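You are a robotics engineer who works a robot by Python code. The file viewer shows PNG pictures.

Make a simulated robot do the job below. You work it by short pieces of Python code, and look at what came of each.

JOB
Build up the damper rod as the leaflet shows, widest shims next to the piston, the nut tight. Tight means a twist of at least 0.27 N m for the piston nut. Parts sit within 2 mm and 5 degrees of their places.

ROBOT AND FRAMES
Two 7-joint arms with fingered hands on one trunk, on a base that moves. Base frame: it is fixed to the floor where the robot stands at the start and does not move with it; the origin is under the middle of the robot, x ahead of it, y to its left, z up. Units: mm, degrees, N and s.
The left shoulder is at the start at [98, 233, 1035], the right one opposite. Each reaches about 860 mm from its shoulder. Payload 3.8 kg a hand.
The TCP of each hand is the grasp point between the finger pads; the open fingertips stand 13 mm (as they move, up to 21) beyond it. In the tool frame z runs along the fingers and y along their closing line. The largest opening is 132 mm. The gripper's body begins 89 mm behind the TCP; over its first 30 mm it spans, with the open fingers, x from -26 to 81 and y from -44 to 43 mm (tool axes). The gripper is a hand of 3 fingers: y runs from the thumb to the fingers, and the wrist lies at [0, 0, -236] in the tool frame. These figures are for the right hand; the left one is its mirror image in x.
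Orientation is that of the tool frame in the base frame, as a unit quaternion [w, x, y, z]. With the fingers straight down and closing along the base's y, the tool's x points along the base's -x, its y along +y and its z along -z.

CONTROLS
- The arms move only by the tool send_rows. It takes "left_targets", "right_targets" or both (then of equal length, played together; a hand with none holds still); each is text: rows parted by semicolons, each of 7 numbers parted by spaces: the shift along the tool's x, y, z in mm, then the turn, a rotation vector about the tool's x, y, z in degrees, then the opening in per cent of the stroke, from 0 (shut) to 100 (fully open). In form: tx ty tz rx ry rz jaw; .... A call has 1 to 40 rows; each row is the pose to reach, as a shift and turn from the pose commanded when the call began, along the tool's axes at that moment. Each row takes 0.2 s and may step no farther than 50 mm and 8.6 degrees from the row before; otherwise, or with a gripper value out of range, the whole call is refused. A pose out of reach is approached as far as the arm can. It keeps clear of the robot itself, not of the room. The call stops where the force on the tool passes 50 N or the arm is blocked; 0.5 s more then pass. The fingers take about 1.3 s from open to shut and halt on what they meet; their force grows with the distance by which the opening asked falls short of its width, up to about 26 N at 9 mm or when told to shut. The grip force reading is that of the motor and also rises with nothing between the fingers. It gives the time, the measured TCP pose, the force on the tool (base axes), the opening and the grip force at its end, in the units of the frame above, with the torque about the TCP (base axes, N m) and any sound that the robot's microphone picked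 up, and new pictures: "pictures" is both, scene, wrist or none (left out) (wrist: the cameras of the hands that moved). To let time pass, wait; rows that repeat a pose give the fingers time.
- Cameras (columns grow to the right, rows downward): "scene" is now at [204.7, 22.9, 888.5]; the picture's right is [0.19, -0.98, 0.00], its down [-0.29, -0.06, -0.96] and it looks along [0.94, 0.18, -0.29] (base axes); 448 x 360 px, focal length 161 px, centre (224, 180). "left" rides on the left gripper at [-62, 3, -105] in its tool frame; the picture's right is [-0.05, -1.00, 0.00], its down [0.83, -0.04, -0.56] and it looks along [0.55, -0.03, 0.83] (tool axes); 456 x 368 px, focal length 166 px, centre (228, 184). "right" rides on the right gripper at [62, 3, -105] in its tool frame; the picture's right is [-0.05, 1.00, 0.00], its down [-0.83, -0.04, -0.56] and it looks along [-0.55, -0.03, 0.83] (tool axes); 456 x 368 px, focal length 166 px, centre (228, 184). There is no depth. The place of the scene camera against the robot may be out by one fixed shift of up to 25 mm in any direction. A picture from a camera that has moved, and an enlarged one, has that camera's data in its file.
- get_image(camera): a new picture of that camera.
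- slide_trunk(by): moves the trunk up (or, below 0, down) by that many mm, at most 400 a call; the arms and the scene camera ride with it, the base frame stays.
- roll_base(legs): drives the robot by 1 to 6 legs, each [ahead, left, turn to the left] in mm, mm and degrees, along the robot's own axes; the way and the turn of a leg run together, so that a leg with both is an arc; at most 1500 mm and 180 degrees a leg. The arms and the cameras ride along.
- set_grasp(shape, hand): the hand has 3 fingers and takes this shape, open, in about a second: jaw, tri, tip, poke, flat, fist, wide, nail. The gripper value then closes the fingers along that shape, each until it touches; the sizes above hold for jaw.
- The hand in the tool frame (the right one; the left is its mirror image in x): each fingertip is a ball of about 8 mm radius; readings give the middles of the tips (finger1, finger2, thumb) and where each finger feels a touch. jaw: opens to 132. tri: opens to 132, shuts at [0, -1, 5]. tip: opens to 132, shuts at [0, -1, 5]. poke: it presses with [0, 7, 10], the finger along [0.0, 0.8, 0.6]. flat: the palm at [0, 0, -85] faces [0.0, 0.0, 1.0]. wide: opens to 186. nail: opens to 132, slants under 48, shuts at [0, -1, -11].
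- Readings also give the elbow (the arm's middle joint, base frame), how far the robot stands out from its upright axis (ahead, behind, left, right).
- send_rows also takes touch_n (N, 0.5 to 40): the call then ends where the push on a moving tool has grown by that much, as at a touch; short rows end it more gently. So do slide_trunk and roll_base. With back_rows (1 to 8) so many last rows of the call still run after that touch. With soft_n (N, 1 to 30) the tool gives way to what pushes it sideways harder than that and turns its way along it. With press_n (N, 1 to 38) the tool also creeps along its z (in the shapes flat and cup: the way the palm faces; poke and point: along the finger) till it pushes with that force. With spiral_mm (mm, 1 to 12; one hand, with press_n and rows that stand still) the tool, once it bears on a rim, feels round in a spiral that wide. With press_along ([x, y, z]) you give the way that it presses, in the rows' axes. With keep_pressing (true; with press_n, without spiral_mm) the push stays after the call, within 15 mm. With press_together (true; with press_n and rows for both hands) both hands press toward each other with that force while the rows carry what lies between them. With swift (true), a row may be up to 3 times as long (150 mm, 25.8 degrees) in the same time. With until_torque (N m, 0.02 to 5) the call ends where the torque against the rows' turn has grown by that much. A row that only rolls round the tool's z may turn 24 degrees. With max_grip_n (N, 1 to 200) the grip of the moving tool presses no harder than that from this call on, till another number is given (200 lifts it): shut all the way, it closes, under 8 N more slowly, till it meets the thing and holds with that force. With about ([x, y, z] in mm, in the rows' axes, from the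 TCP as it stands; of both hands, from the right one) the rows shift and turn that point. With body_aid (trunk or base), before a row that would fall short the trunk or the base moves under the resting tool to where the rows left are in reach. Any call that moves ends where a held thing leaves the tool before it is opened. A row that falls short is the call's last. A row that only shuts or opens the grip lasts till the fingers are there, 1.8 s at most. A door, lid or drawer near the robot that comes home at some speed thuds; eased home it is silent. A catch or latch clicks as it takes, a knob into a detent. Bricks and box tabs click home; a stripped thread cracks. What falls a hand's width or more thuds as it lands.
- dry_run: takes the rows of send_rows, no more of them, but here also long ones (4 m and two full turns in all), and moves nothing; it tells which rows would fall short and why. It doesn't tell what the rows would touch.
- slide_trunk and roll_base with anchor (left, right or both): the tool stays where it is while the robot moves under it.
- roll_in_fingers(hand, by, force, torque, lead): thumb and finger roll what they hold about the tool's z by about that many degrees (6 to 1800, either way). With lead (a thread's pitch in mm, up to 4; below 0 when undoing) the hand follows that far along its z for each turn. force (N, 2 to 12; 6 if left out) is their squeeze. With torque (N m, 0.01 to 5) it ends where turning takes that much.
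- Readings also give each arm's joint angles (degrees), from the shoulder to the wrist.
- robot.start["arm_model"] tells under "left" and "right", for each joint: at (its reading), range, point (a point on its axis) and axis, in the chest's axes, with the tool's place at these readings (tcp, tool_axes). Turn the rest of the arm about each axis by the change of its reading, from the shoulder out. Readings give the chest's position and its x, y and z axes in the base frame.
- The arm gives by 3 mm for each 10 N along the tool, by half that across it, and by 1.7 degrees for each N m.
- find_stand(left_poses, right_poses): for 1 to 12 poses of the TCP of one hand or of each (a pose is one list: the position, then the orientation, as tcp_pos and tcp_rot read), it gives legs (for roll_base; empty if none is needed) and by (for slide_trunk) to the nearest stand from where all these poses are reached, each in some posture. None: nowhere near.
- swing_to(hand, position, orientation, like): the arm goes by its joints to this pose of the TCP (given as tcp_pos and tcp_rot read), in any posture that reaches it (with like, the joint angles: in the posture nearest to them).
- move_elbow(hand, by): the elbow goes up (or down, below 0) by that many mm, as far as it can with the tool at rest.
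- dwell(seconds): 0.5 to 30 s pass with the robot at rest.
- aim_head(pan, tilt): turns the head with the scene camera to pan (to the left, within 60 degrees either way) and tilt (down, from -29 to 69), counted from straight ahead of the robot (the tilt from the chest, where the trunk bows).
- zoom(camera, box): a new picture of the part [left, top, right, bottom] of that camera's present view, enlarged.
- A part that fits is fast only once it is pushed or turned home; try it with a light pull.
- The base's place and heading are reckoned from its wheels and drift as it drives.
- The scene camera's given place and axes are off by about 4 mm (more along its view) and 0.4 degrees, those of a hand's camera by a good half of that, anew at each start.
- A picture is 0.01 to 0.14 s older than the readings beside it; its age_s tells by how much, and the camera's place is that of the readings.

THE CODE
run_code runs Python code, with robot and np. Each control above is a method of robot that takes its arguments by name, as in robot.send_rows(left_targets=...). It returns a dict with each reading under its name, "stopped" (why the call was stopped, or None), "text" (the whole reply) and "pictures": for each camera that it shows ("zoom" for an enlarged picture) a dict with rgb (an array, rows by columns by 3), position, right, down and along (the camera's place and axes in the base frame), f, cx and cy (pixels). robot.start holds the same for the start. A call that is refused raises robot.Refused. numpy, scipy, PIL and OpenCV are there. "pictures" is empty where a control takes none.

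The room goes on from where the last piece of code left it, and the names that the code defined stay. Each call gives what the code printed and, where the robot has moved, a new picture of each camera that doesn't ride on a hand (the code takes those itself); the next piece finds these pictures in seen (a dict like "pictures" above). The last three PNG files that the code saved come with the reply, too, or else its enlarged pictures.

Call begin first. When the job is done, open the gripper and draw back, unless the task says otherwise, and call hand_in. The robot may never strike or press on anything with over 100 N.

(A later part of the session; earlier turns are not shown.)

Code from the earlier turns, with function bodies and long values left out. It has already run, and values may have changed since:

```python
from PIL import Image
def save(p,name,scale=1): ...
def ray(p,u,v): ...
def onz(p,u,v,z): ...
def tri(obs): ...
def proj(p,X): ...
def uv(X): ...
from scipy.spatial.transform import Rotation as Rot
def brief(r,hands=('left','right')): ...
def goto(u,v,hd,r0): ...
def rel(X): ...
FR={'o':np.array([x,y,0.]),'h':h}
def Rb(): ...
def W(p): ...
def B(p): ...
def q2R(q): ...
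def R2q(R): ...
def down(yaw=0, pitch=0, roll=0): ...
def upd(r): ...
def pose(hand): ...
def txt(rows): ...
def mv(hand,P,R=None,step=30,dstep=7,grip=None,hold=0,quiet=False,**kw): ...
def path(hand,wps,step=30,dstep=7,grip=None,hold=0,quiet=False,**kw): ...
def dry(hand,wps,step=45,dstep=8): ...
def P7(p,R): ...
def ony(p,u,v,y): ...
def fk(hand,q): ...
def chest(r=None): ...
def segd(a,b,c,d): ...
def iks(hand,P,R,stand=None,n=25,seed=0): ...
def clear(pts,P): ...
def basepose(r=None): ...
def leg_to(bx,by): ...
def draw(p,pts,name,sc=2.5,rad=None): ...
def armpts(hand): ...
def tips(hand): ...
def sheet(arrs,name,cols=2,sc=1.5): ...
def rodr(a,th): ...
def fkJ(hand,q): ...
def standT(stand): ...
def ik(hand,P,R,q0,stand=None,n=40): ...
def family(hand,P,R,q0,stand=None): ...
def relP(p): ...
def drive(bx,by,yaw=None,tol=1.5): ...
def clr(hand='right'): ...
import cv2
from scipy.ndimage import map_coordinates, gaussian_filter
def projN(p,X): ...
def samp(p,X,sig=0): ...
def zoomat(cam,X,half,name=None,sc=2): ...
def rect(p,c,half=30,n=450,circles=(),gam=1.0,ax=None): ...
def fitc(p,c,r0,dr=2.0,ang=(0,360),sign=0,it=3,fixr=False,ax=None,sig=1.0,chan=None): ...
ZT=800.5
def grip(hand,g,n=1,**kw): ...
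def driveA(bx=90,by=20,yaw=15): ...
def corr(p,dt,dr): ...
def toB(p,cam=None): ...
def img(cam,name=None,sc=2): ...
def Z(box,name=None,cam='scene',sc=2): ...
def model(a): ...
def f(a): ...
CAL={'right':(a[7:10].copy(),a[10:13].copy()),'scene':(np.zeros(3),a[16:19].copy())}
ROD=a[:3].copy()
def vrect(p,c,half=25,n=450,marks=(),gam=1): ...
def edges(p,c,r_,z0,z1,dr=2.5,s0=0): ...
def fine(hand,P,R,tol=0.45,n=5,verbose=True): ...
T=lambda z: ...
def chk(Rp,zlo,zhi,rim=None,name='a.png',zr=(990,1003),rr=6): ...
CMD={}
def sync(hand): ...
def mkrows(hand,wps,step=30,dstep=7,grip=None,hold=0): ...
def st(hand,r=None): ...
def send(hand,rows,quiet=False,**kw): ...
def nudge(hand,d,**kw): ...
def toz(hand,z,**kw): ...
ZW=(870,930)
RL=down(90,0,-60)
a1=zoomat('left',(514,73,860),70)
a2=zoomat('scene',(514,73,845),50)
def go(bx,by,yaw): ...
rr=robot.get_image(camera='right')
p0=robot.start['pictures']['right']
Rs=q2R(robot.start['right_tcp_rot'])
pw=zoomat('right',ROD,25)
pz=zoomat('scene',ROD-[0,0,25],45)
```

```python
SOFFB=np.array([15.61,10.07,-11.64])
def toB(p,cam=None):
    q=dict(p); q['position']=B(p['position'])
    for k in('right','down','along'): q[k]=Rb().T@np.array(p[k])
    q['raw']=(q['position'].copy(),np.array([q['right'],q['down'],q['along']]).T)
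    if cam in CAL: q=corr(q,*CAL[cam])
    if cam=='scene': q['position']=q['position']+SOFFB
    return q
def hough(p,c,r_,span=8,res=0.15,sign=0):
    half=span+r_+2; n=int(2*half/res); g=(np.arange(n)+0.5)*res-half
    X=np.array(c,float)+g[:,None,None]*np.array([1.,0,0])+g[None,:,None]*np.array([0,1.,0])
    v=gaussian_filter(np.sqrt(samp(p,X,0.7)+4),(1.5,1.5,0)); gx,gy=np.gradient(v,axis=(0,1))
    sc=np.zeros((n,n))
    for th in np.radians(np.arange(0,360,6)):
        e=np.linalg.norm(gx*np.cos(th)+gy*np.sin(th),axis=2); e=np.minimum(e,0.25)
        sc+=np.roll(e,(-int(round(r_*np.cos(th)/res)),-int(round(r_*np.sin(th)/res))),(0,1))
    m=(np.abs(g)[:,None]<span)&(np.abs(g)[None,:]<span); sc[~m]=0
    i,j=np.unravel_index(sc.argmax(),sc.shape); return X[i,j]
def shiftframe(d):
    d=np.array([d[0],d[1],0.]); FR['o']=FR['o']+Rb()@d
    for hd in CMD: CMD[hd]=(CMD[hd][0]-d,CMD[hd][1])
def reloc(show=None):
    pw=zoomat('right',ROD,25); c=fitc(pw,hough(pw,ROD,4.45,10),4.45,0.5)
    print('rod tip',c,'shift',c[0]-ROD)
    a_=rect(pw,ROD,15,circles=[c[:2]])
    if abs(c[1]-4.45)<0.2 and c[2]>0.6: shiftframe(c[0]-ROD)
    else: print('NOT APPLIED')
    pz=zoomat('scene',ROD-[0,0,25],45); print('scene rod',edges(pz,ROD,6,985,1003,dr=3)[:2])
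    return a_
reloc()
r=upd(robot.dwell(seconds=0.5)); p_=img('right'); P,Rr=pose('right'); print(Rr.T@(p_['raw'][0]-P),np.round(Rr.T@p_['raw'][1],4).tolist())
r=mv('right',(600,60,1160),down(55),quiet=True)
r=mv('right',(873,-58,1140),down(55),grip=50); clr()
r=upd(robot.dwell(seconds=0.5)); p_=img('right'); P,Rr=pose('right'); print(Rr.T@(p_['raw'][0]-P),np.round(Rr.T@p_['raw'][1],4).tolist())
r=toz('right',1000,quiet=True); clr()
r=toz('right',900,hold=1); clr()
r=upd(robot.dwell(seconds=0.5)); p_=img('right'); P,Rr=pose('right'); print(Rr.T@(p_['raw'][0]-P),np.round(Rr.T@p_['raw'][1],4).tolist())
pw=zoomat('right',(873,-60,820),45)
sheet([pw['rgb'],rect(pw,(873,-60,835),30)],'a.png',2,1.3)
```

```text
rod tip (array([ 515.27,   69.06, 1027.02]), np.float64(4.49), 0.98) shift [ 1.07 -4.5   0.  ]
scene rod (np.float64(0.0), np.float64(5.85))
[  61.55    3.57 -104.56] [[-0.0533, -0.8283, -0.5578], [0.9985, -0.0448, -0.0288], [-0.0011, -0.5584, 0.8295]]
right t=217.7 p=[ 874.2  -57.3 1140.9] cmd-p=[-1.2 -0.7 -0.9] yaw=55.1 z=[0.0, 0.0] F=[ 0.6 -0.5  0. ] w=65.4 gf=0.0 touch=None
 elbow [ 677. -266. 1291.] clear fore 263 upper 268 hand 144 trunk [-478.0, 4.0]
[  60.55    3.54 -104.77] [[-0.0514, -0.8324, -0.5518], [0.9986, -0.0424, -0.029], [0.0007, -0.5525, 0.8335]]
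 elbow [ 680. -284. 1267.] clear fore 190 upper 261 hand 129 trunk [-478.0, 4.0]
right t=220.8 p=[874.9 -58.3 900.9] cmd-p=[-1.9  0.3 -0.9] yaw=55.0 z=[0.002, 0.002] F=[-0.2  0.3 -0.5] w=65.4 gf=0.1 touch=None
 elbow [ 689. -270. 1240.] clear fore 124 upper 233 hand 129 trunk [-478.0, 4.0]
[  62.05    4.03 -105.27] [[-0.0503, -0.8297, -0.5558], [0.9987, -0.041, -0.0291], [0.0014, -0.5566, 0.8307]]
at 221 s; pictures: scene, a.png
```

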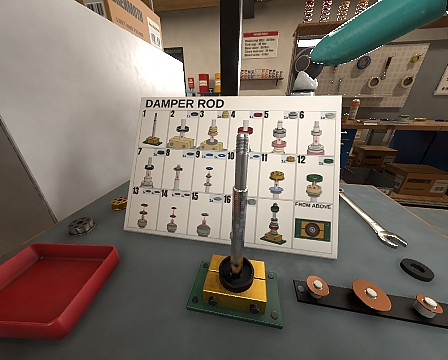

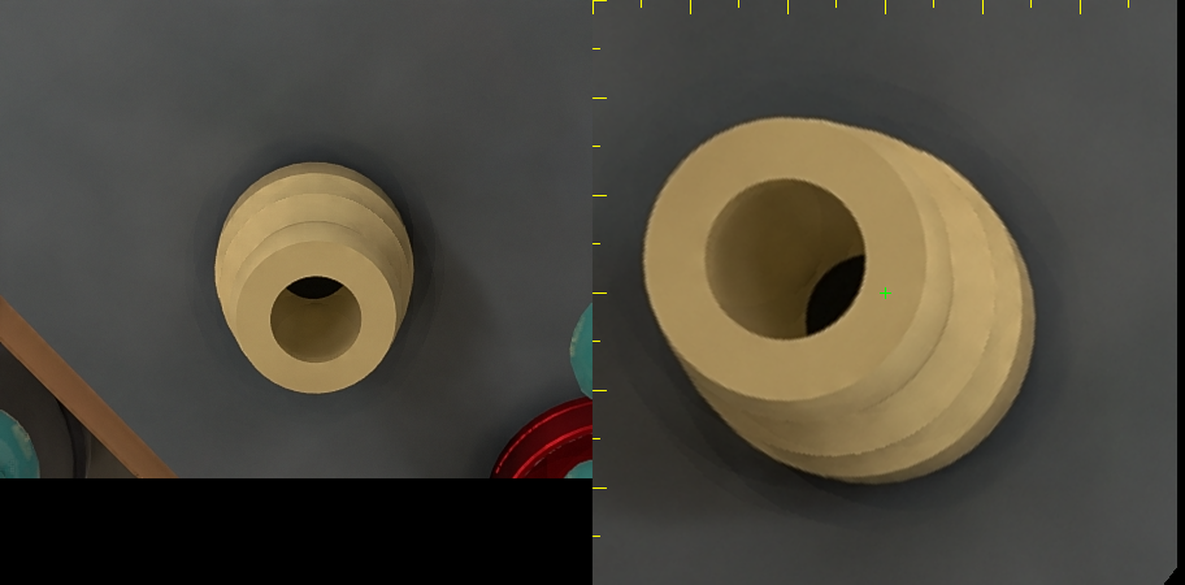

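```python
MNT_t=np.array([61.6,3.5,-104.8]); MNT_R=Rot.from_matrix(np.array([[[-0.0533,-0.8283,-0.5578],[0.9985,-0.0448,-0.0288],[-0.0011,-0.5584,0.8295]],[[-0.0514,-0.8324,-0.5518],[0.9986,-0.0424,-0.029],[0.0007,-0.5525,0.8335]],[[-0.0503,-0.8297,-0.5558],[0.9987,-0.041,-0.0291],[0.0014,-0.5566,0.8307]]])).mean().as_matrix()
def bycmd(p):
    P,Rr=CMD['right']; q=dict(p); q['position']=P+Rr@MNT_t; q['right'],q['down'],q['along']=(Rr@MNT_R).T
    return corr(q,*CAL['right'])
def nearang(p,c,w=70):
    d=p['position']-np.array(c); a_=np.degrees(np.arctan2(d[1],d[0])); return (a_-w,a_+w)
def farang(p,c,w=70):
    a_,b_=nearang(p,c,w); return (a_+180,b_+180)
pw=bycmd(pw)
ct=fitc(pw,hough(pw,(876,-50,835),8.2,6),8.2,0.8); print('top hole',ct)
c2=fitc(pw,ct[0],14.5,1,ang=farang(pw,ct[0],80)); print('top outer',c2)
cb=fitc(pw,(ct[0][0],ct[0][1],800.5),20,3,ang=nearang(pw,ct[0],60),sign=-1); print('bottom',cb)
ims=[rect(pw,(ct[0][0],ct[0][1],800.5),30,circles=[cb[:2]])]
r=toz('right',862,hold=1); clr()
p2=bycmd(zoomat('right',(875,-52,820),40))
ct2=fitc(p2,hough(p2,ct[0],8.2,6),8.2,0.8); print('top hole',ct2)
cb2=fitc(p2,cb[0],20,2,ang=nearang(p2,ct[0],65),sign=-1); print('bottom',cb2)
sheet(ims+[rect(p2,cb2[0],30,circles=[cb2[:2]]),p2['rgb']],'a.png',3,1)
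```

```text
top hole (array([874.43, -50.08, 835.  ]), np.float64(8.11), 1.0)
top outer (array([874.25, -50.38, 835.  ]), np.float64(14.68), 0.98)
bottom (array([874.8 , -49.54, 800.5 ]), np.float64(20.0), 1.0)
right t=222.2 p=[873.2 -57.4 863.6] cmd-p=[-0.2 -0.6 -1.6] yaw=55.0 z=[0.002, 0.002] F=[ 0.1  0.4 -0.2] w=65.4 gf=0.1 touch=None
 elbow [ 694. -262. 1225.] clear fore 104 upper 216 hand 128 trunk [-478.0, 4.0]
top hole (array([874.61, -50.79, 835.  ]), np.float64(8.12), 1.0)
bottom (array([875.15, -50.01, 800.5 ]), np.float64(20.03), 1.0)
at 222 s; pictures: scene, a.png
```

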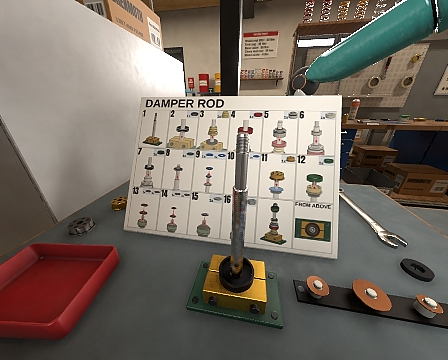

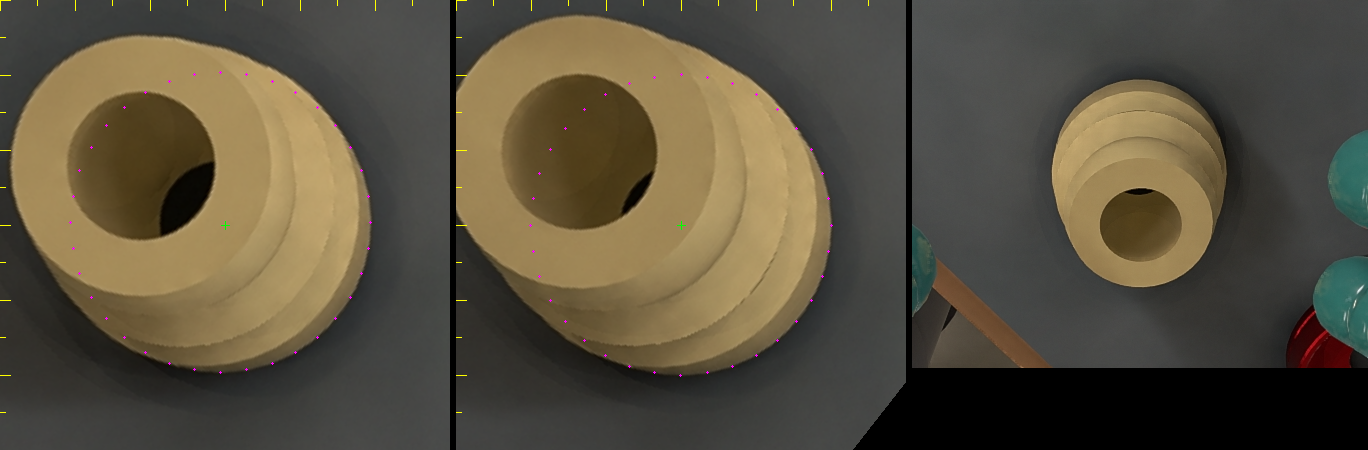

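```python
Rt=down(55)
r=mv('right',np.array([875.1,-50,850])-Rt@[0,1,0],Rt,quiet=True)
r=toz('right',827,step=8,touch_n=3,hold=1); clr()
r=grip('right',0,3,max_grip_n=8); print(r['right_fingertips'])
r=toz('right',851,step=8,hold=1)
p2=bycmd(zoomat('right',CMD['right'][0]-[0,0,8],40))
P,Rr=CMD['right']
ct2=fitc(p2,hough(p2,P+[0,0,6],8.2,5),8.2,0.8); print('top hole',ct2,Rr.T@(ct2[0]-P))
cb2=fitc(p2,np.r_[ct2[0][:2],P[2]-26.5],20,2,ang=nearang(p2,ct2[0],60)); print('bottom',cb2,Rr.T@(cb2[0]-P))
sheet([rect(p2,cb2[0],30,circles=[cb2[:2]]),p2['rgb']],'a.png',2,1.2)
```

```text
right t=224.0 p=[877.7 -50.  827.3] cmd-p=[-1.8 -0.6 -0.3] yaw=55.0 z=[0.002, -0.0] F=[ 0.1 -0.5  0. ] w=65.4 gf=0.0 touch=None
 elbow [ 700. -243. 1207.] clear fore 87 upper 188 hand 132 trunk [-478.0, 4.0]
right t=226.4 p=[877.8 -50.3 827.7] cmd-p=[-1.9 -0.2 -0.7] yaw=55.0 z=[0.002, 0.002] F=[0.  0.2 0.2]m w=25.0 gf=8.6 touch=[[8.6, 16.0, 5.1], [-8.1, 14.6, 5.2], [-0.2, -15.0, 3.6]]
[[11.8, 21.7, 5.0], [-12.4, 19.7, 5.3], [0.1, -21.2, 4.1]]
right t=227.4 p=[877.8 -50.2 850.1] cmd-p=[-1.9 -0.3  0.9] yaw=55.0 z=[0.002, 0.002] F=[ 0.4 -0.2 -0.7] w=25.0 gf=7.9 touch=[[8.5, 15.7, 4.8], [-7.2, 15.0, 5.2], [0.3, -14.7, 4.1]]
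top hole (array([874.28, -49.13, 857.  ]), np.float64(8.28), 1.0) [-0.24  2.17 -6.  ]
bottom (array([874.42, -49.29, 824.5 ]), np.float64(20.08), 1.0) [-0.2   1.96 26.5 ]
at 227 s; pictures: scene, a.png
```

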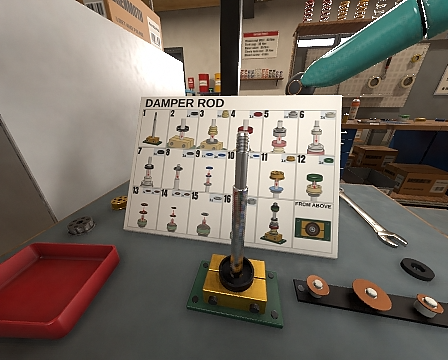

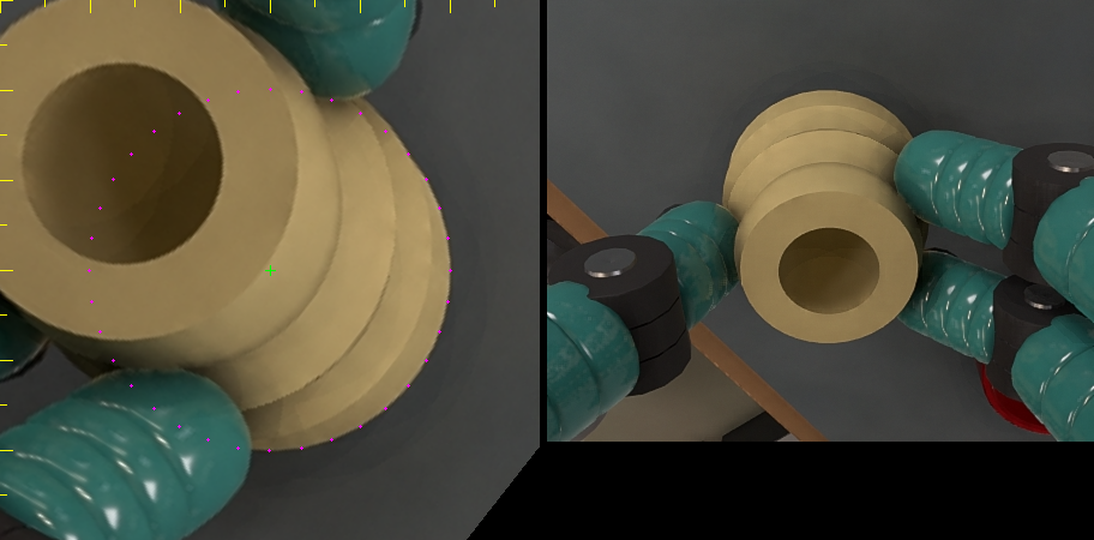

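```python
r=toz('right',1000,quiet=True); r=toz('right',1150,quiet=True)
r=mv('right',(620,20,1150),down(20),quiet=True)
pz=img('scene'); d=ROD-pz['position']; AZ=np.degrees(np.arctan2(d[1],d[0])); print(pz['position'],AZ)
YW=AZ-90; Rt=down(YW)
off=np.array([-0.2,2.0,0])
T=lambda z: np.r_[(ROD-Rt@off)[:2],z]
rr=dry('right',[(T(1100),Rt),(T(1060),Rt),(T(950),Rt)])
def chk(Rp,zlo,zhi,rim=None,name='a.png',zr=(988,1003),rr=6,show=True,zw=None):
    P,Rr=CMD['right']
    pz=zoomat('scene',np.r_[ROD[:2],(P[2]-(zlo+zhi)/2+np.mean(zr))/2],42)
    e0=edges(pz,ROD,rr,*zr); e1=edges(pz,ROD,Rp,P[2]-zlo,P[2]-zhi,dr=2.5)
    dy=e1[0]-e0[0]
    print('scene: rod',float(e0[0]),float(e0[1]),'part',float(e1[0]),float(e1[1]),'-> dy',round(dy,2))
    pw=bycmd(zoomat('right',P-[0,0,25],45))
    e2=edges(pw,ROD,8,*(zw or ZW))
    cr=fitc(pw,P+Rr@[off[0],off[1],rim[1]],rim[0],rim[2] if len(rim)>2 else 1.2,ang=rim[3] if len(rim)>3 else (0,360))
    dx=(cr[0]-ROD)@e2[2]-e2[0]
    print('wrist: rod',float(e2[0]),float(e2[1]),'part r',float(cr[1]),cr[2],'tool',Rr.T@(cr[0]-P),'-> dx',round(dx,2))
    if show:
        a1=vrect(pz,np.r_[ROD[:2],P[2]-(zlo+zhi)/2-8],30,marks=[(e0[0]+sg*e0[1],*zr) for sg in(1,-1)]+[(e1[0]+sg*e1[1],P[2]-zlo-3,P[2]-zhi+3) for sg in (1,-1)])[0]
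        a2=rect(pw,np.r_[ROD[:2],P[2]-rim[1]],30,circles=[cr[:2]],gam=0.7)
        zz=zw or ZW; a3=vrect(pw,np.r_[ROD[:2],np.mean(zz)],40,marks=[(e2[0]+sg*e2[1],*zz) for sg in(1,-1)])[0]
        sheet([a1,a2,a3],name,3,1)
    return -np.r_[np.linalg.solve(np.array([e0[2][:2],e2[2][:2]]),[dy,dx]),0]
if 'every row is in reach' in rr['text']:
    r=mv('right',T(1100),Rt,quiet=True); r=toz('right',1062,step=15,hold=2)
    ZW=(880,930)
    dd=chk(20,25,20,(8.25,-6)); print(dd)
```

```text
[ 367.06   65.52 1056.96] 3.1278046952436003
every row is in reach
right fingertips at the last pose, as now bent (base frame): [[1603.0, 428.0, 945.0], [1580.0, 436.0, 945.0], [1602.0, 472.0, 946.0]]
right t=239.2 p=[ 512.8   73.2 1062.5] cmd-p=[-0.6  0.4 -0.5] yaw=-86.7 z=[0.001, 0.004] F=[-0.1  0.  -0.2]m w=25.0 gf=8.6 touch=[[9.2, 16.2, 4.7], [-7.0, 15.3, 5.1], [-0.1, -14.6, 3.7]]
scene: rod -0.37 5.83 part 2.43 19.98 -> dy 2.8
wrist: rod -0.35 7.65 part r 8.23 1.0 tool [-0.5  2.3 -6. ] -> dx 0.66
[-0.58 -2.84 -0.  ]
at 239 s; pictures: scene, a.png
```

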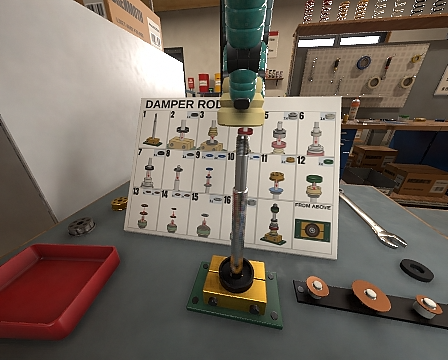

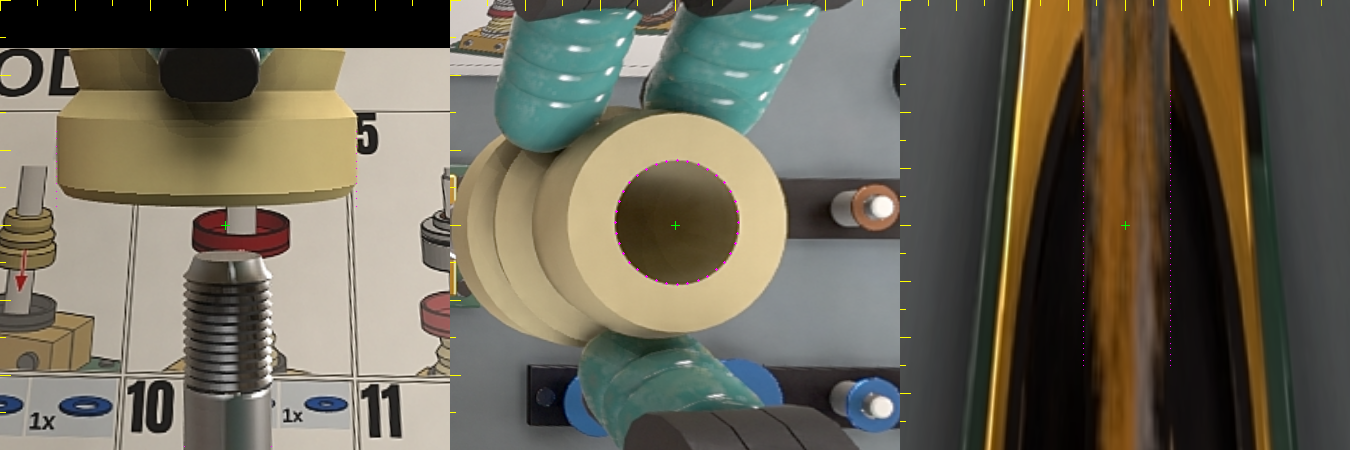

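```python
r=nudge('right',dd+[0,0,-4],hold=2)
dd=chk(20,25,20,(8.25,-6),show=False); print(dd)
r=nudge('right',dd*0.8,hold=1,quiet=True)
r=toz('right',1030,step=4,touch_n=3,hold=2)
dd=chk(20,25,20,(8.25,-6),zr=(940,960),rr=8); print(dd)
```

```text
right t=239.9 p=[ 512.8   71.3 1057. ] cmd-p=[-1.1 -0.5  1. ] yaw=-86.7 z=[0.003, 0.005] F=[0.1 0.  0.3]m w=25.0 gf=8.3 touch=[[9.3, 15.9, 5.1], [-8.8, 14.6, 5.0], [-0.2, -15.5, 4.3]]
scene: rod -0.25 5.85 part -0.67 20.08 -> dy -0.42
wrist: rod -0.65 7.65 part r 8.24 1.0 tool [-0.5   2.31 -6.  ] -> dx 0.27
[-0.28  0.41 -0.  ]
right t=242.4 p=[ 513.7   71.  1029.9] cmd-p=[-2.3  0.1  0.1] yaw=-86.7 z=[0.001, 0.004] F=[0.2 0.4 0.2]m w=25.0 gf=8.4 touch=[[9.2, 16.5, 5.2], [-8.5, 15.0, 5.0], [-0.9, -15.0, 3.8]]
scene: rod -0.37 6.83 part -1.15 20.75 -> dy -0.78
wrist: rod -0.8 7.7 part r 8.24 1.0 tool [-0.5   2.31 -6.  ] -> dx 0.2
[-0.23  0.77 -0.  ]
at 242 s; pictures: scene, a.png
```

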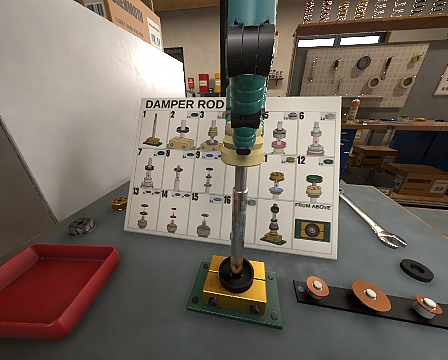

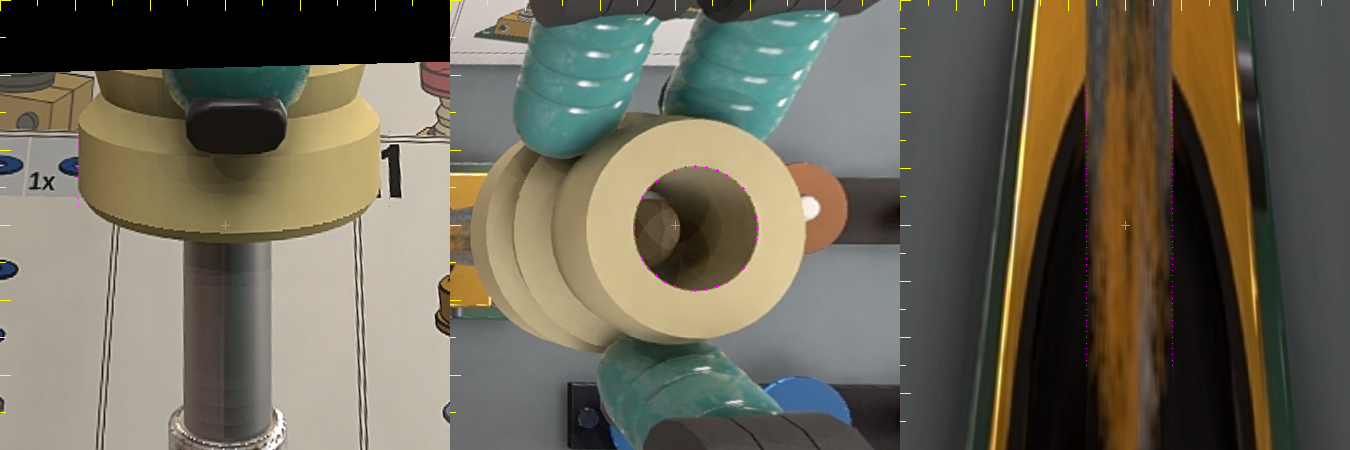

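```python
r=nudge('right',(-0.2,0.3,0),quiet=True)
r=toz('right',1003,step=5,touch_n=3,quiet=True)
r=toz('right',988,step=2,touch_n=3,hold=1)
if not r['stopped']: r=toz('right',949,step=4,touch_n=4,hold=2)
tg=[((470,300,980),down(80,0,-40)),((499,170,895),RL)]
rr=dry('left',tg+[((499,77,895),RL),((499,77,860),RL)])
if 'every row is in reach' in rr['text'] and not r['stopped']:
    r=path('left',tg,grip=36,quiet=True)
    r=mv('left',(501,110,895),RL,hold=2)
    a1=zoomat('left',(514,73,915),70); a2=zoomat('scene',(514,73,900),70)
    sheet([a1['rgb'],a2['rgb']],'a.png',2,1.3)
```

```text
right t=246.3 p=[512.7  71.5 987.5] cmd-p=[-1.5 -0.1  0.5] yaw=-86.7 z=[0.001, 0.004] F=[ 0.2 -0.8 -0.3] w=25.0 gf=7.7 touch=[[9.4, 17.2, 4.7], [-8.1, 15.5, 5.1], [0.2, -14.9, 3.9]]
right t=248.9 p=[513.1  71.6 949.6] cmd-p=[-1.9 -0.2 -0.6] yaw=-86.7 z=[0.001, 0.004] F=[ 0.4 -0.2  0.3]m w=25.1 gf=7.6 touch=[[9.3, 16.1, 5.4], [-8.1, 14.9, 4.9], [0.7, -14.6, 4.1]]
every row is in reach
left fingertips at the last pose, as now bent (base frame): [[1620.0, 512.0, 848.0], [1609.0, 516.0, 869.0], [1583.0, 420.0, 858.0]]
left t=254.2 p=[500.  109.6 894.7] cmd-p=[1.  0.4 0.3] yaw=89.8 z=[-0.001, -0.864] F=[ 0.2 -0.7 -0.2]m w=47.3 gf=0.1 touch=None
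at 254 s; pictures: scene, a.png
```

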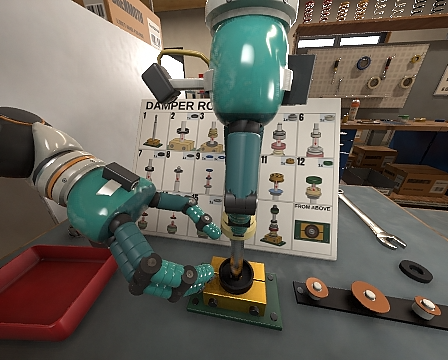

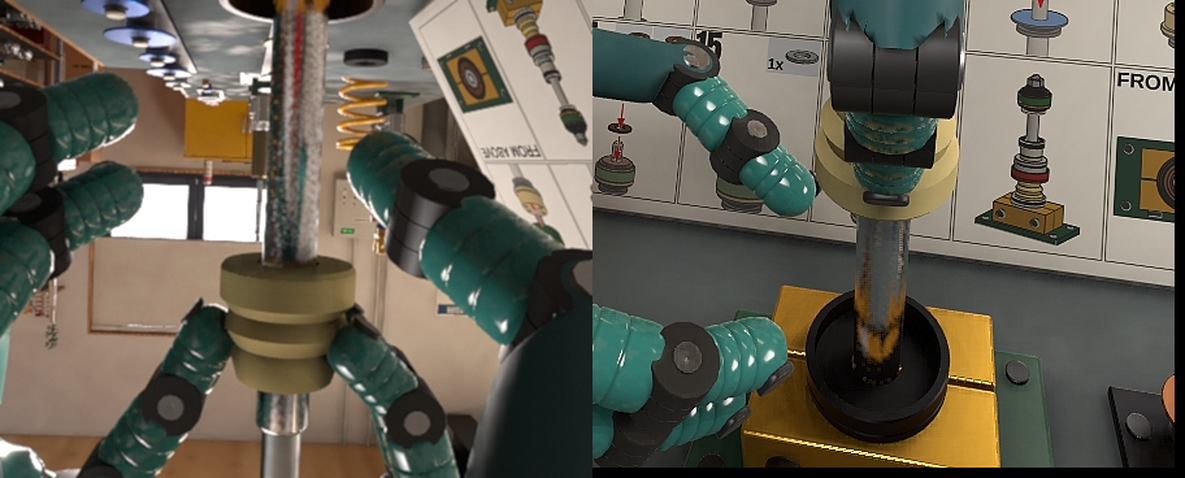

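```python
r=mv('left',(500,77,897),RL,step=5,touch_n=2.5,hold=1)
r=nudge('left',(0,0,8),step=4,hold=1,touch_n=2.5)
a1=zoomat('left',(514,73,915),70)
r=grip('right',30,3)
r=toz('right',1075,step=20)
r=toz('left',863,step=5,touch_n=2.5,hold=1)
a2=zoomat('left',(514,73,870),70)
r=grip('left',62,2)
r=mv('left',(499,150,885),RL,step=15,quiet=True)
r=path('left',[((490,220,930),RL),((400,330,1030),down(80,0,-35))],quiet=True)
a3=zoomat('scene',(514,73,850),50)
sheet([a1['rgb'],a2['rgb'],a3['rgb']],'a.png',3,1)
```

```text
left t=256.1 p=[498.   76.  896.5] cmd-p=[2.  1.  0.5] yaw=89.8 z=[-0.001, -0.866] F=[0.1 0.1 0.7] w=47.5 gf=0.0 touch=None
left t=256.8 p=[500.4  75.7 905.7] cmd-p=[-0.4  1.3 -0.7] yaw=89.8 z=[-0.001, -0.865] F=[-0.2 -0.2  0.4] w=47.5 gf=0.0 touch=None
right t=258.4 p=[513.1  71.8 949.7] cmd-p=[-2.  -0.3 -0.7] yaw=-86.7 z=[0.003, 0.005] F=[ 0.1 -0.2  0.1]m w=38.4 gf=0.0 touch=None
right t=260.2 p=[ 513.5   71.6 1076.6] cmd-p=[-2.3 -0.1 -1.6] yaw=-86.7 z=[0.003, 0.005] F=[-0.2 -0.7 -0.2] w=38.4 gf=0.0 touch=None
left t=262.4 p=[500.8  75.5 863.1] cmd-p=[-0.8  1.5 -0.1] yaw=89.6 z=[-0.004, -0.866] F=[ 0.2  0.2 -0.2] w=47.5 gf=0.1 touch=None
left t=263.6 p=[500.8  75.5 863.1] cmd-p=[-0.8  1.5 -0.1] yaw=89.7 z=[-0.002, -0.865] F=[ 0.2  0.  -0.3]m w=79.8 gf=0.0 touch=None
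at 268 s; pictures: scene, a.png
```

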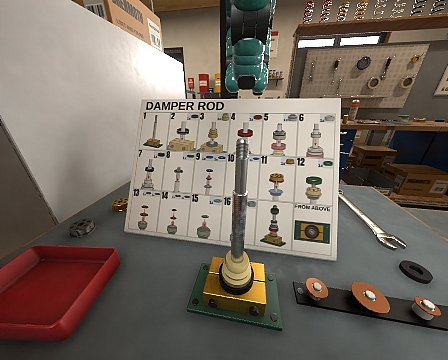

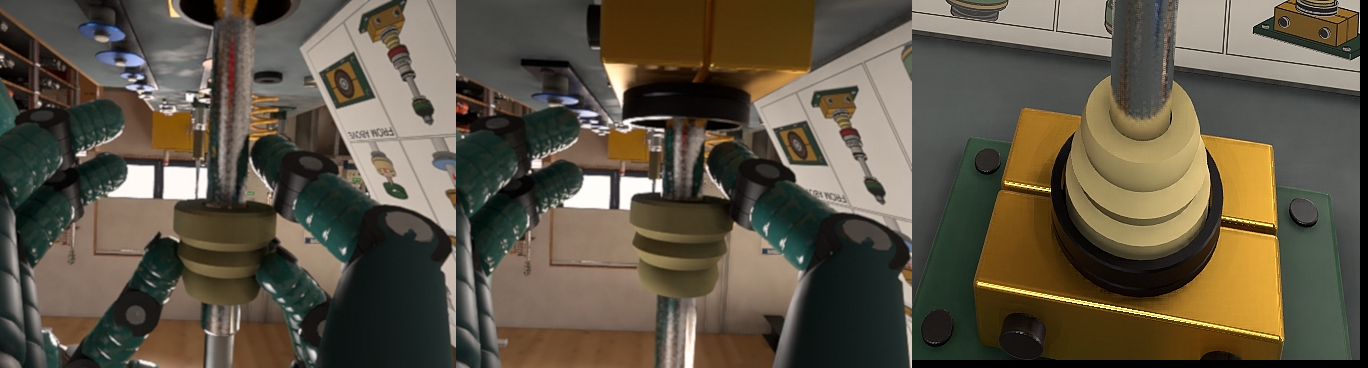

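```python
def seat(r_,z0,zs=np.arange(-4,4.1,0.25),ang=(120,240),p=None,half=40):
    # height of a circle of radius r_ round the rod, from its front arc in the head camera
    p=p or zoomat('scene',np.r_[ROD[:2],z0],half)
    e0=edges(p,ROD,8,z0+25,z0+40); c0=ROD+e0[2]*0
    th=np.radians(np.arange(*ang,2.)); zz=z0+np.arange(-5,5,0.05)
    X=np.stack([c0[0]+r_*np.cos(th),c0[1]+r_*np.sin(th),0*th],1)[:,None,:]+zz[None,:,None]*np.array([0,0,1.])
    v=np.sqrt(samp(p,X,0.7)+4); g=np.linalg.norm(np.gradient(gaussian_filter(v,(0,2,0)),axis=1),axis=2).mean(0)
    from scipy.signal import find_peaks
    pk=find_peaks(g)[0]; pk=pk[np.argsort(-g[pk])][:3]
    return [(round(float(zz[i]),1),round(float(g[i]),3)) for i in pk]
print('bump top',seat(14.7,873),'cup rim inner',seat(20.5,849))
r=mv('right',(600,40,1160),down(20),quiet=True)
r=mv('right',(862,36,1140),down(55),grip=52,quiet=True); clr()
r=toz('right',1000,quiet=True); clr()
r=toz('right',875,hold=1); clr()
pw=bycmd(zoomat('right',(858,37,808),45))
ch=fitc(pw,hough(pw,(858,37,803),8.3,9),8.3,0.8); print(ch)
sheet([pw['rgb'],rect(pw,ch[0],32,circles=[ch[:2]])],'a.png',2,1.3)
```

```text
bump top [(868.2, 0.034), (876.9, 0.029), (875.8, 0.015)] cup rim inner [(847.9, 0.18), (853.0, 0.098), (853.3, 0.092)]
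 elbow [ 693. -192. 1282.] clear fore 226 upper 226 hand 135 trunk [-482.0, -1.0]
 elbow [ 699. -214. 1243.] clear fore 171 upper 200 hand 118 trunk [-482.0, -1.0]
right t=278.2 p=[865.3  37.7 874.3] cmd-p=[-3.3 -1.7  0.7] yaw=55.1 z=[0.005, 0.005] F=[-0.3  0.  -0.1] w=67.8 gf=0.2 touch=None
 elbow [ 704. -202. 1191.] clear fore 92 upper 151 hand 118 trunk [-482.0, -1.0]
(array([854.45,  32.96, 803.  ]), np.float64(8.02), 0.89)
at 278 s; pictures: scene, a.png
```

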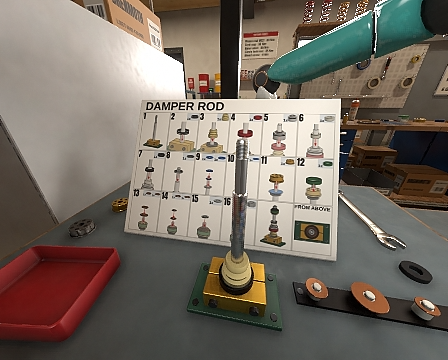

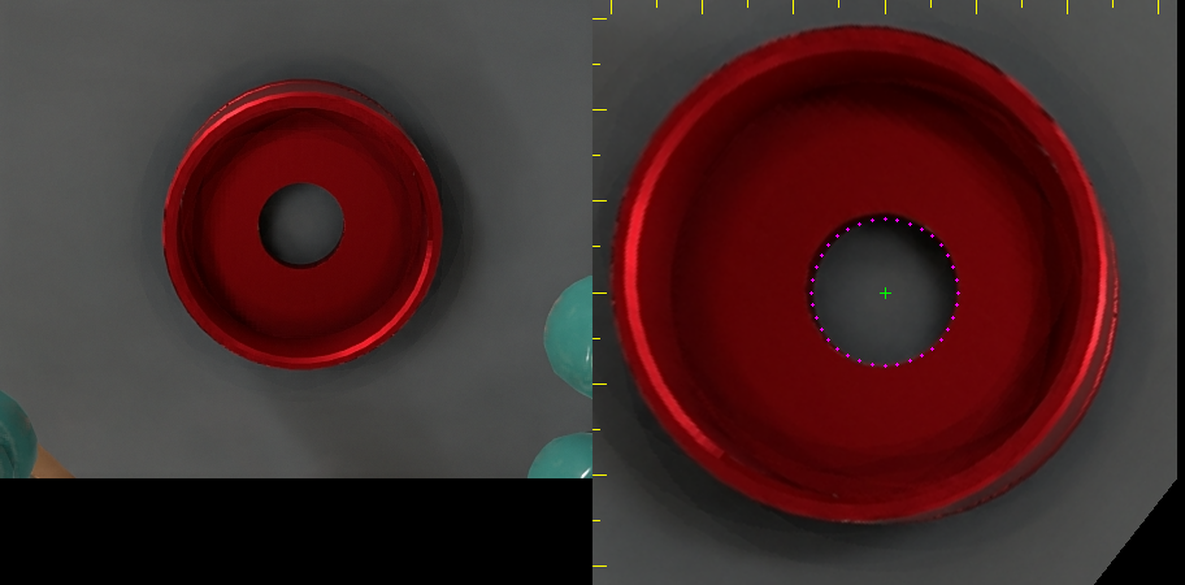

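```python
r=upd(robot.move_elbow(hand='right',by=70)); st('right'); clr(); print(r['right_joint angles'])
Rt=down(55)
r=mv('right',np.array([854.7,33.4,845])-Rt@[0,1,0],Rt,hold=1); c_=clr()
```

```text
right t=280.1 p=[865.1  37.3 875.2] cmd-p=[-3.1 -1.3 -0.2] yaw=55.0 z=[0.003, 0.008] F=[0.1 0.3 0.6] w=67.8 gf=0.0 touch=None
 elbow [ 698. -161. 1265.] clear fore 113 upper 200 hand 118 trunk [-482.0, -1.0]
[97.6, 77.7, -124.5, 73.8, 121.4, -55.7, -89.2]
right t=280.9 p=[857.2  34.2 845.1] cmd-p=[-1.7 -1.4 -0.1] yaw=55.1 z=[0.005, 0.005] F=[-0.2 -1.3  0.6] w=67.8 gf=0.1 touch=None
 elbow [ 701. -161. 1248.] clear fore 93 upper 184 hand 110 trunk [-482.0, -1.0]
at 281 s; pictures: scene
```

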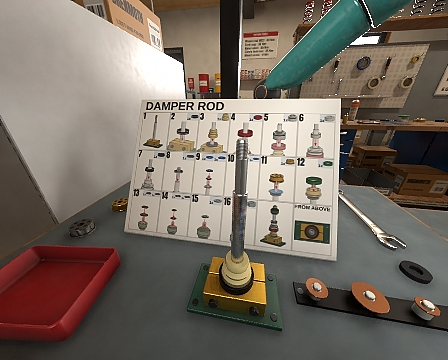

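```python
def pick(z,gn=8,lift=24,step=4,rise=0.7):
    r=toz('right',z,step=step,touch_n=3,hold=1); clr()
    if r['stopped']: r=nudge('right',(0,0,rise),hold=1,quiet=True)
    zg=CMD['right'][0][2]
    r=grip('right',0,3,max_grip_n=gn); print(r['right_fingertips'])
    r=nudge('right',(0,0,lift),step=8,hold=1)
    return zg
zg=pick(816)
P,Rr=CMD['right']; p2=bycmd(zoomat('right',P-[0,0,8],40)); hb=zg-ZT
ch=fitc(p2,hough(p2,P-[0,0,hb-3],8.3,5),8.3,0.8,ang=nearang(p2,P,80)); print('hole',ch,Rr.T@(ch[0]-P))
cb=fitc(p2,ch[0]-[0,0,3],25.5,1.5,ang=nearang(p2,P,50)); print('bottom',cb,Rr.T@(cb[0]-P))
sheet([p2['rgb'],rect(p2,ch[0],32,circles=[ch[:2]])],'a.png',2,1.2)
```

```text
right t=282.9 p=[857.5  32.6 816.8] cmd-p=[-2.   0.3 -0.8] yaw=55.1 z=[0.005, 0.005] F=[-0.6  0.3  0.3] w=67.8 gf=0.1 touch=None
 elbow [ 703. -154. 1231.] clear fore 79 upper 166 hand 112 trunk [-482.0, -1.0]
right t=284.7 p=[857.5  32.6 816.5] cmd-p=[-2.   0.3 -0.5] yaw=55.1 z=[0.005, 0.005] F=[ 0.1 -0.1  0.4]m w=44.0 gf=8.0 touch=[[9.2, 24.1, 4.4], [-8.9, 25.4, 5.3], [-0.5, -24.0, 4.2]]
[[12.1, 30.3, 4.8], [-12.7, 31.1, 4.5], [0.2, -31.0, 4.3]]
right t=285.7 p=[857.9  33.5 840.5] cmd-p=[-2.4 -0.7 -0.5] yaw=55.1 z=[0.005, 0.005] F=[-0.3 -0.9 -0.3] w=43.8 gf=7.7 touch=[[8.8, 24.5, 4.6], [-9.8, 26.3, 5.1], [-0.3, -24.0, 3.7]]
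hole (array([855.39,  35.61, 827.5 ]), np.float64(8.37), 1.0) [-2.21  1.71 12.5 ]
bottom (array([855.38,  35.83, 824.5 ]), np.float64(25.47), 0.91) [-2.38  1.83 15.5 ]
at 286 s; pictures: scene, a.png
```

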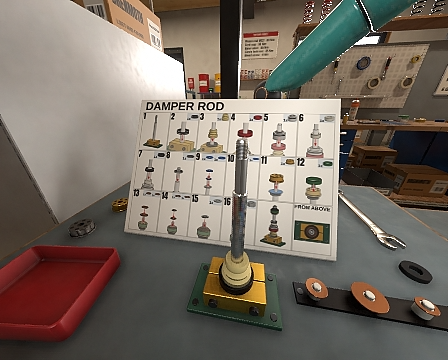

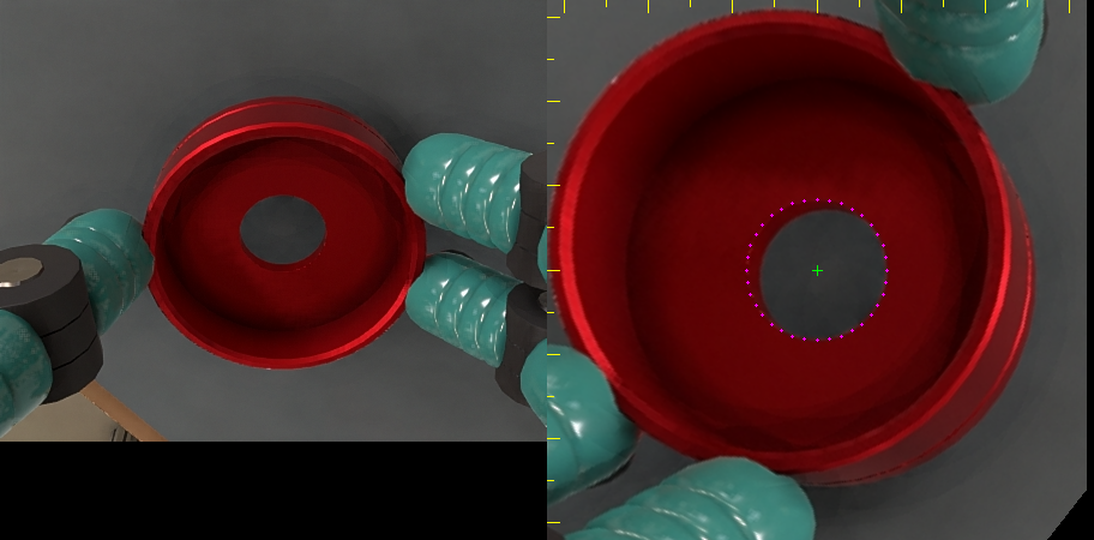

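```python
def overlay(p,circs,sc=2):
    a_=cv2.resize(np.asarray(p['rgb']).astype('uint8'),None,fx=sc,fy=sc,interpolation=cv2.INTER_CUBIC)
    for r_,z in circs:
        th=np.radians(np.arange(0,360,6.)); u,v=projN(p,np.stack([ROD[0]+r_*np.cos(th),ROD[1]+r_*np.sin(th),z+0*th],1))
        for a,b in zip(u,v): cv2.circle(a_,(int(a*sc),int(b*sc)),1,(255,0,255),-1)
    return a_
pz=zoomat('scene',(514,73,858),36)
Image.fromarray(overlay(pz,[(14.7,872.2),(24,847.9),(24,836.2)])).save('b.png')
r=toz('right',1000,quiet=True); r=toz('right',1150,quiet=True)
r=mv('right',(620,20,1150),down(20),quiet=True)
Rt=down(YW); off=np.array([-2.2,1.7,0])
r=mv('right',T(1090)+[0,-2,0],Rt,quiet=True); r=toz('right',1049,step=15,hold=2)
ZW=(895,940)
RIM=(8.37,12.5,0.9,(10,170))
dd=chk(25.5,11,4,RIM); print(dd)
```

```text
right t=297.0 p=[ 512.    72.9 1049.9] cmd-p=[ 0.3  0.8 -0.9] yaw=-86.7 z=[-0.001, 0.004] F=[ 0.2  0.4 -0. ]m w=43.6 gf=7.7 touch=[[9.1, 23.5, 5.4], [-9.3, 25.6, 5.4], [0.5, -23.4, 4.1]]
scene: rod -0.5 5.85 part -0.92 25.68 -> dy -0.42
wrist: rod 0.58 7.63 part r 8.34 0.94 tool [-2.33  1.78 12.5 ] -> dx -0.55
[ 0.54  0.45 -0.  ]
at 297 s; pictures: scene, b.png, a.png
```

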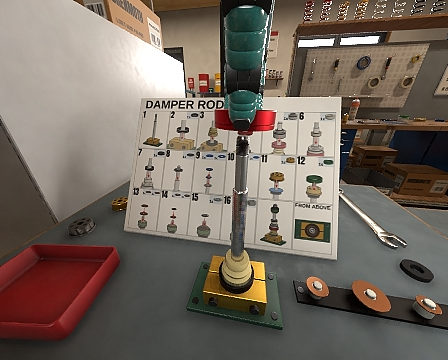

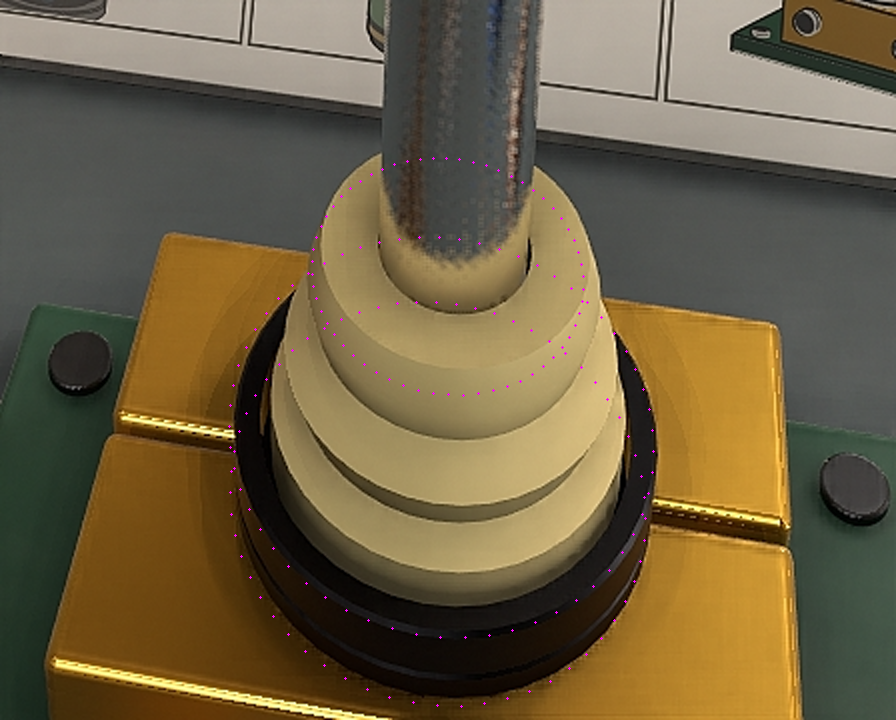

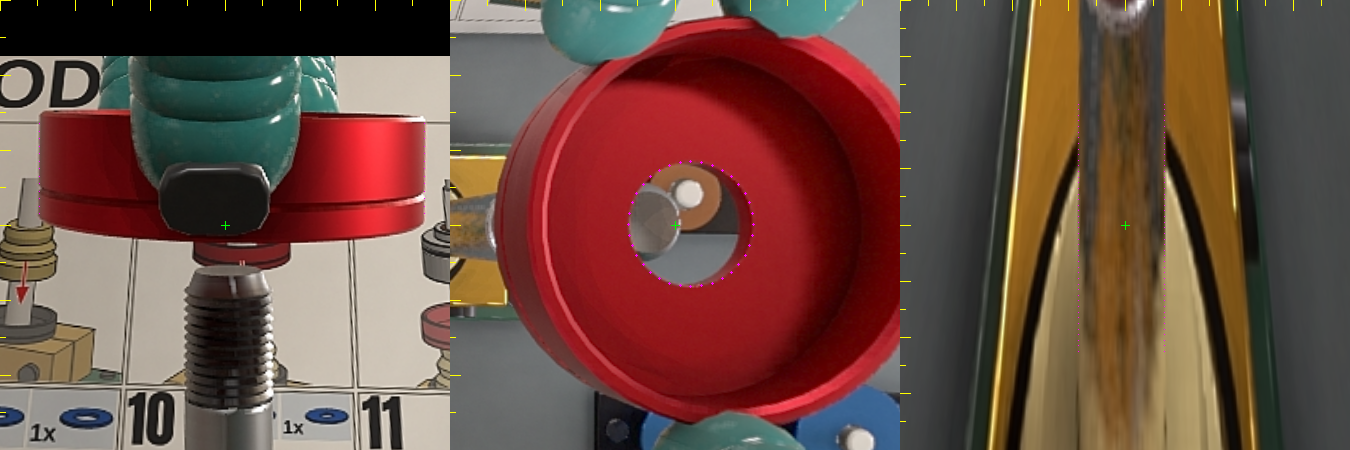

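```python
r=nudge('right',dd,hold=1,quiet=True)
r=toz('right',993,step=5,touch_n=3,hold=1)
if not r['stopped']:
    dd=chk(25.5,11,4,RIM,zr=(925,945),rr=8,show=False,zw=(880,915)); print(dd)
    if np.abs(dd).max()<1.0:
        r=nudge('right',dd*0.6,quiet=True)
        r=toz('right',978,step=2,touch_n=3,hold=1)
        if not r['stopped']: r=toz('right',946,step=4,touch_n=3,hold=2)
a3=zoomat('scene',(514,73,905),70,'a.png',1.5)
```

```text
right t=300.3 p=[514.4  74.5 993. ] cmd-p=[-1.4 -0.4  0. ] yaw=-86.7 z=[-0.001, 0.004] F=[ 0.3 -0.2 -0.2] w=43.6 gf=8.2 touch=[[8.9, 24.4, 4.6], [-9.2, 25.6, 5.0], [0.9, -23.8, 4.0]]
scene: rod -0.87 7.48 part 0.5 25.45 -> dy 1.37
wrist: rod 0.18 6.78 part r 8.26 0.98 tool [-2.3   1.66 12.5 ] -> dx 0.3
[-0.27 -1.39 -0.  ]
at 300 s; pictures: scene, a.png
```

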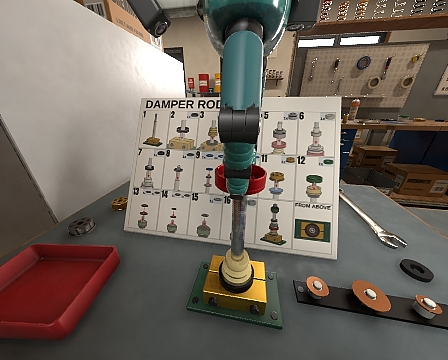

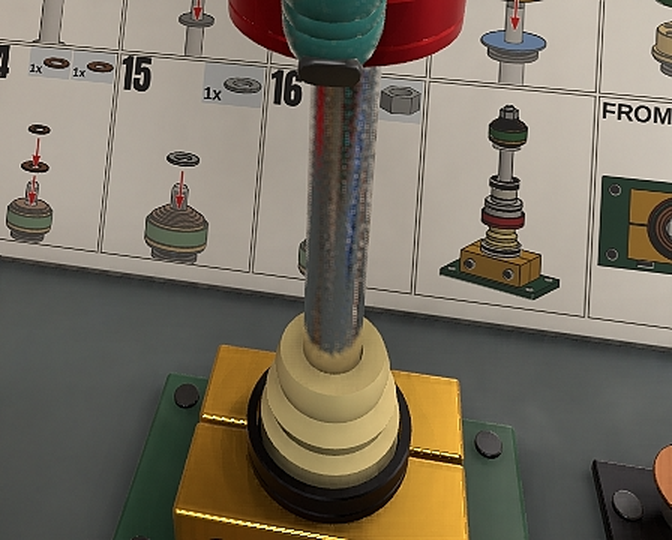

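```python
r=nudge('right',(-0.2,-0.9,0),quiet=True)
r=toz('right',978,step=2,touch_n=3,hold=1)
if not r['stopped']:
    r=toz('right',946,step=4,touch_n=3,hold=2)
    r=grip('right',43,3)
    r=toz('right',1075,step=20,quiet=True)
a3=zoomat('scene',(514,73,875),50,'a.png',1.5)
```

```text
right t=302.4 p=[514.3  75.1 986.7] cmd-p=[-1.5 -1.9  0. ] yaw=-86.9 z=[-0.001, 0.004] F=[ 0.4 -0.2 -0.5] w=43.3 gf=7.7 touch=[[9.1, 24.3, 4.4], [-8.7, 25.3, 4.8], [-0.7, -23.4, 4.7]]
  ! stopped in row 5 (right hand): the force on the tool changed by as much as was asked; the commanded pose now lies on the row's line, as far along as the tool got
at 302 s; pictures: scene, a.png
```

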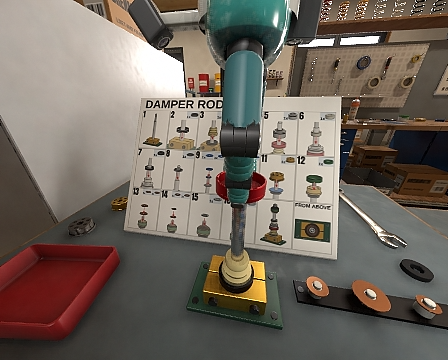

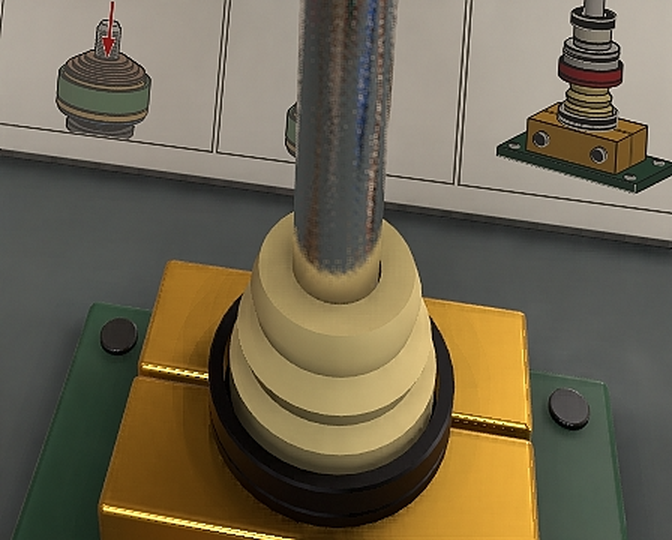

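```python
r=upd(robot.dwell(seconds=0.5)); st('right')
dd=chk(25.5,11,4,RIM,zr=(925,945),rr=8,zw=(880,915)); print(dd)
```

```text
right t=302.9 p=[514.3  75.1 986.7] cmd-p=[-1.5 -1.9  0. ] yaw=-86.9 z=[-0.001, 0.004] F=[-0.3 -0.1 -0.2]m w=43.3 gf=8.2 touch=[[9.2, 23.9, 5.1], [-9.1, 24.9, 5.3], [0.3, -24.2, 4.2]]
scene: rod -0.8 7.5 part -0.35 25.6 -> dy 0.45
wrist: rod 0.63 6.33 part r 7.25 0.96 tool [-1.18  1.25 12.5 ] -> dx -0.83
[ 0.84 -0.41 -0.  ]
at 303 s; pictures: scene, a.png
```

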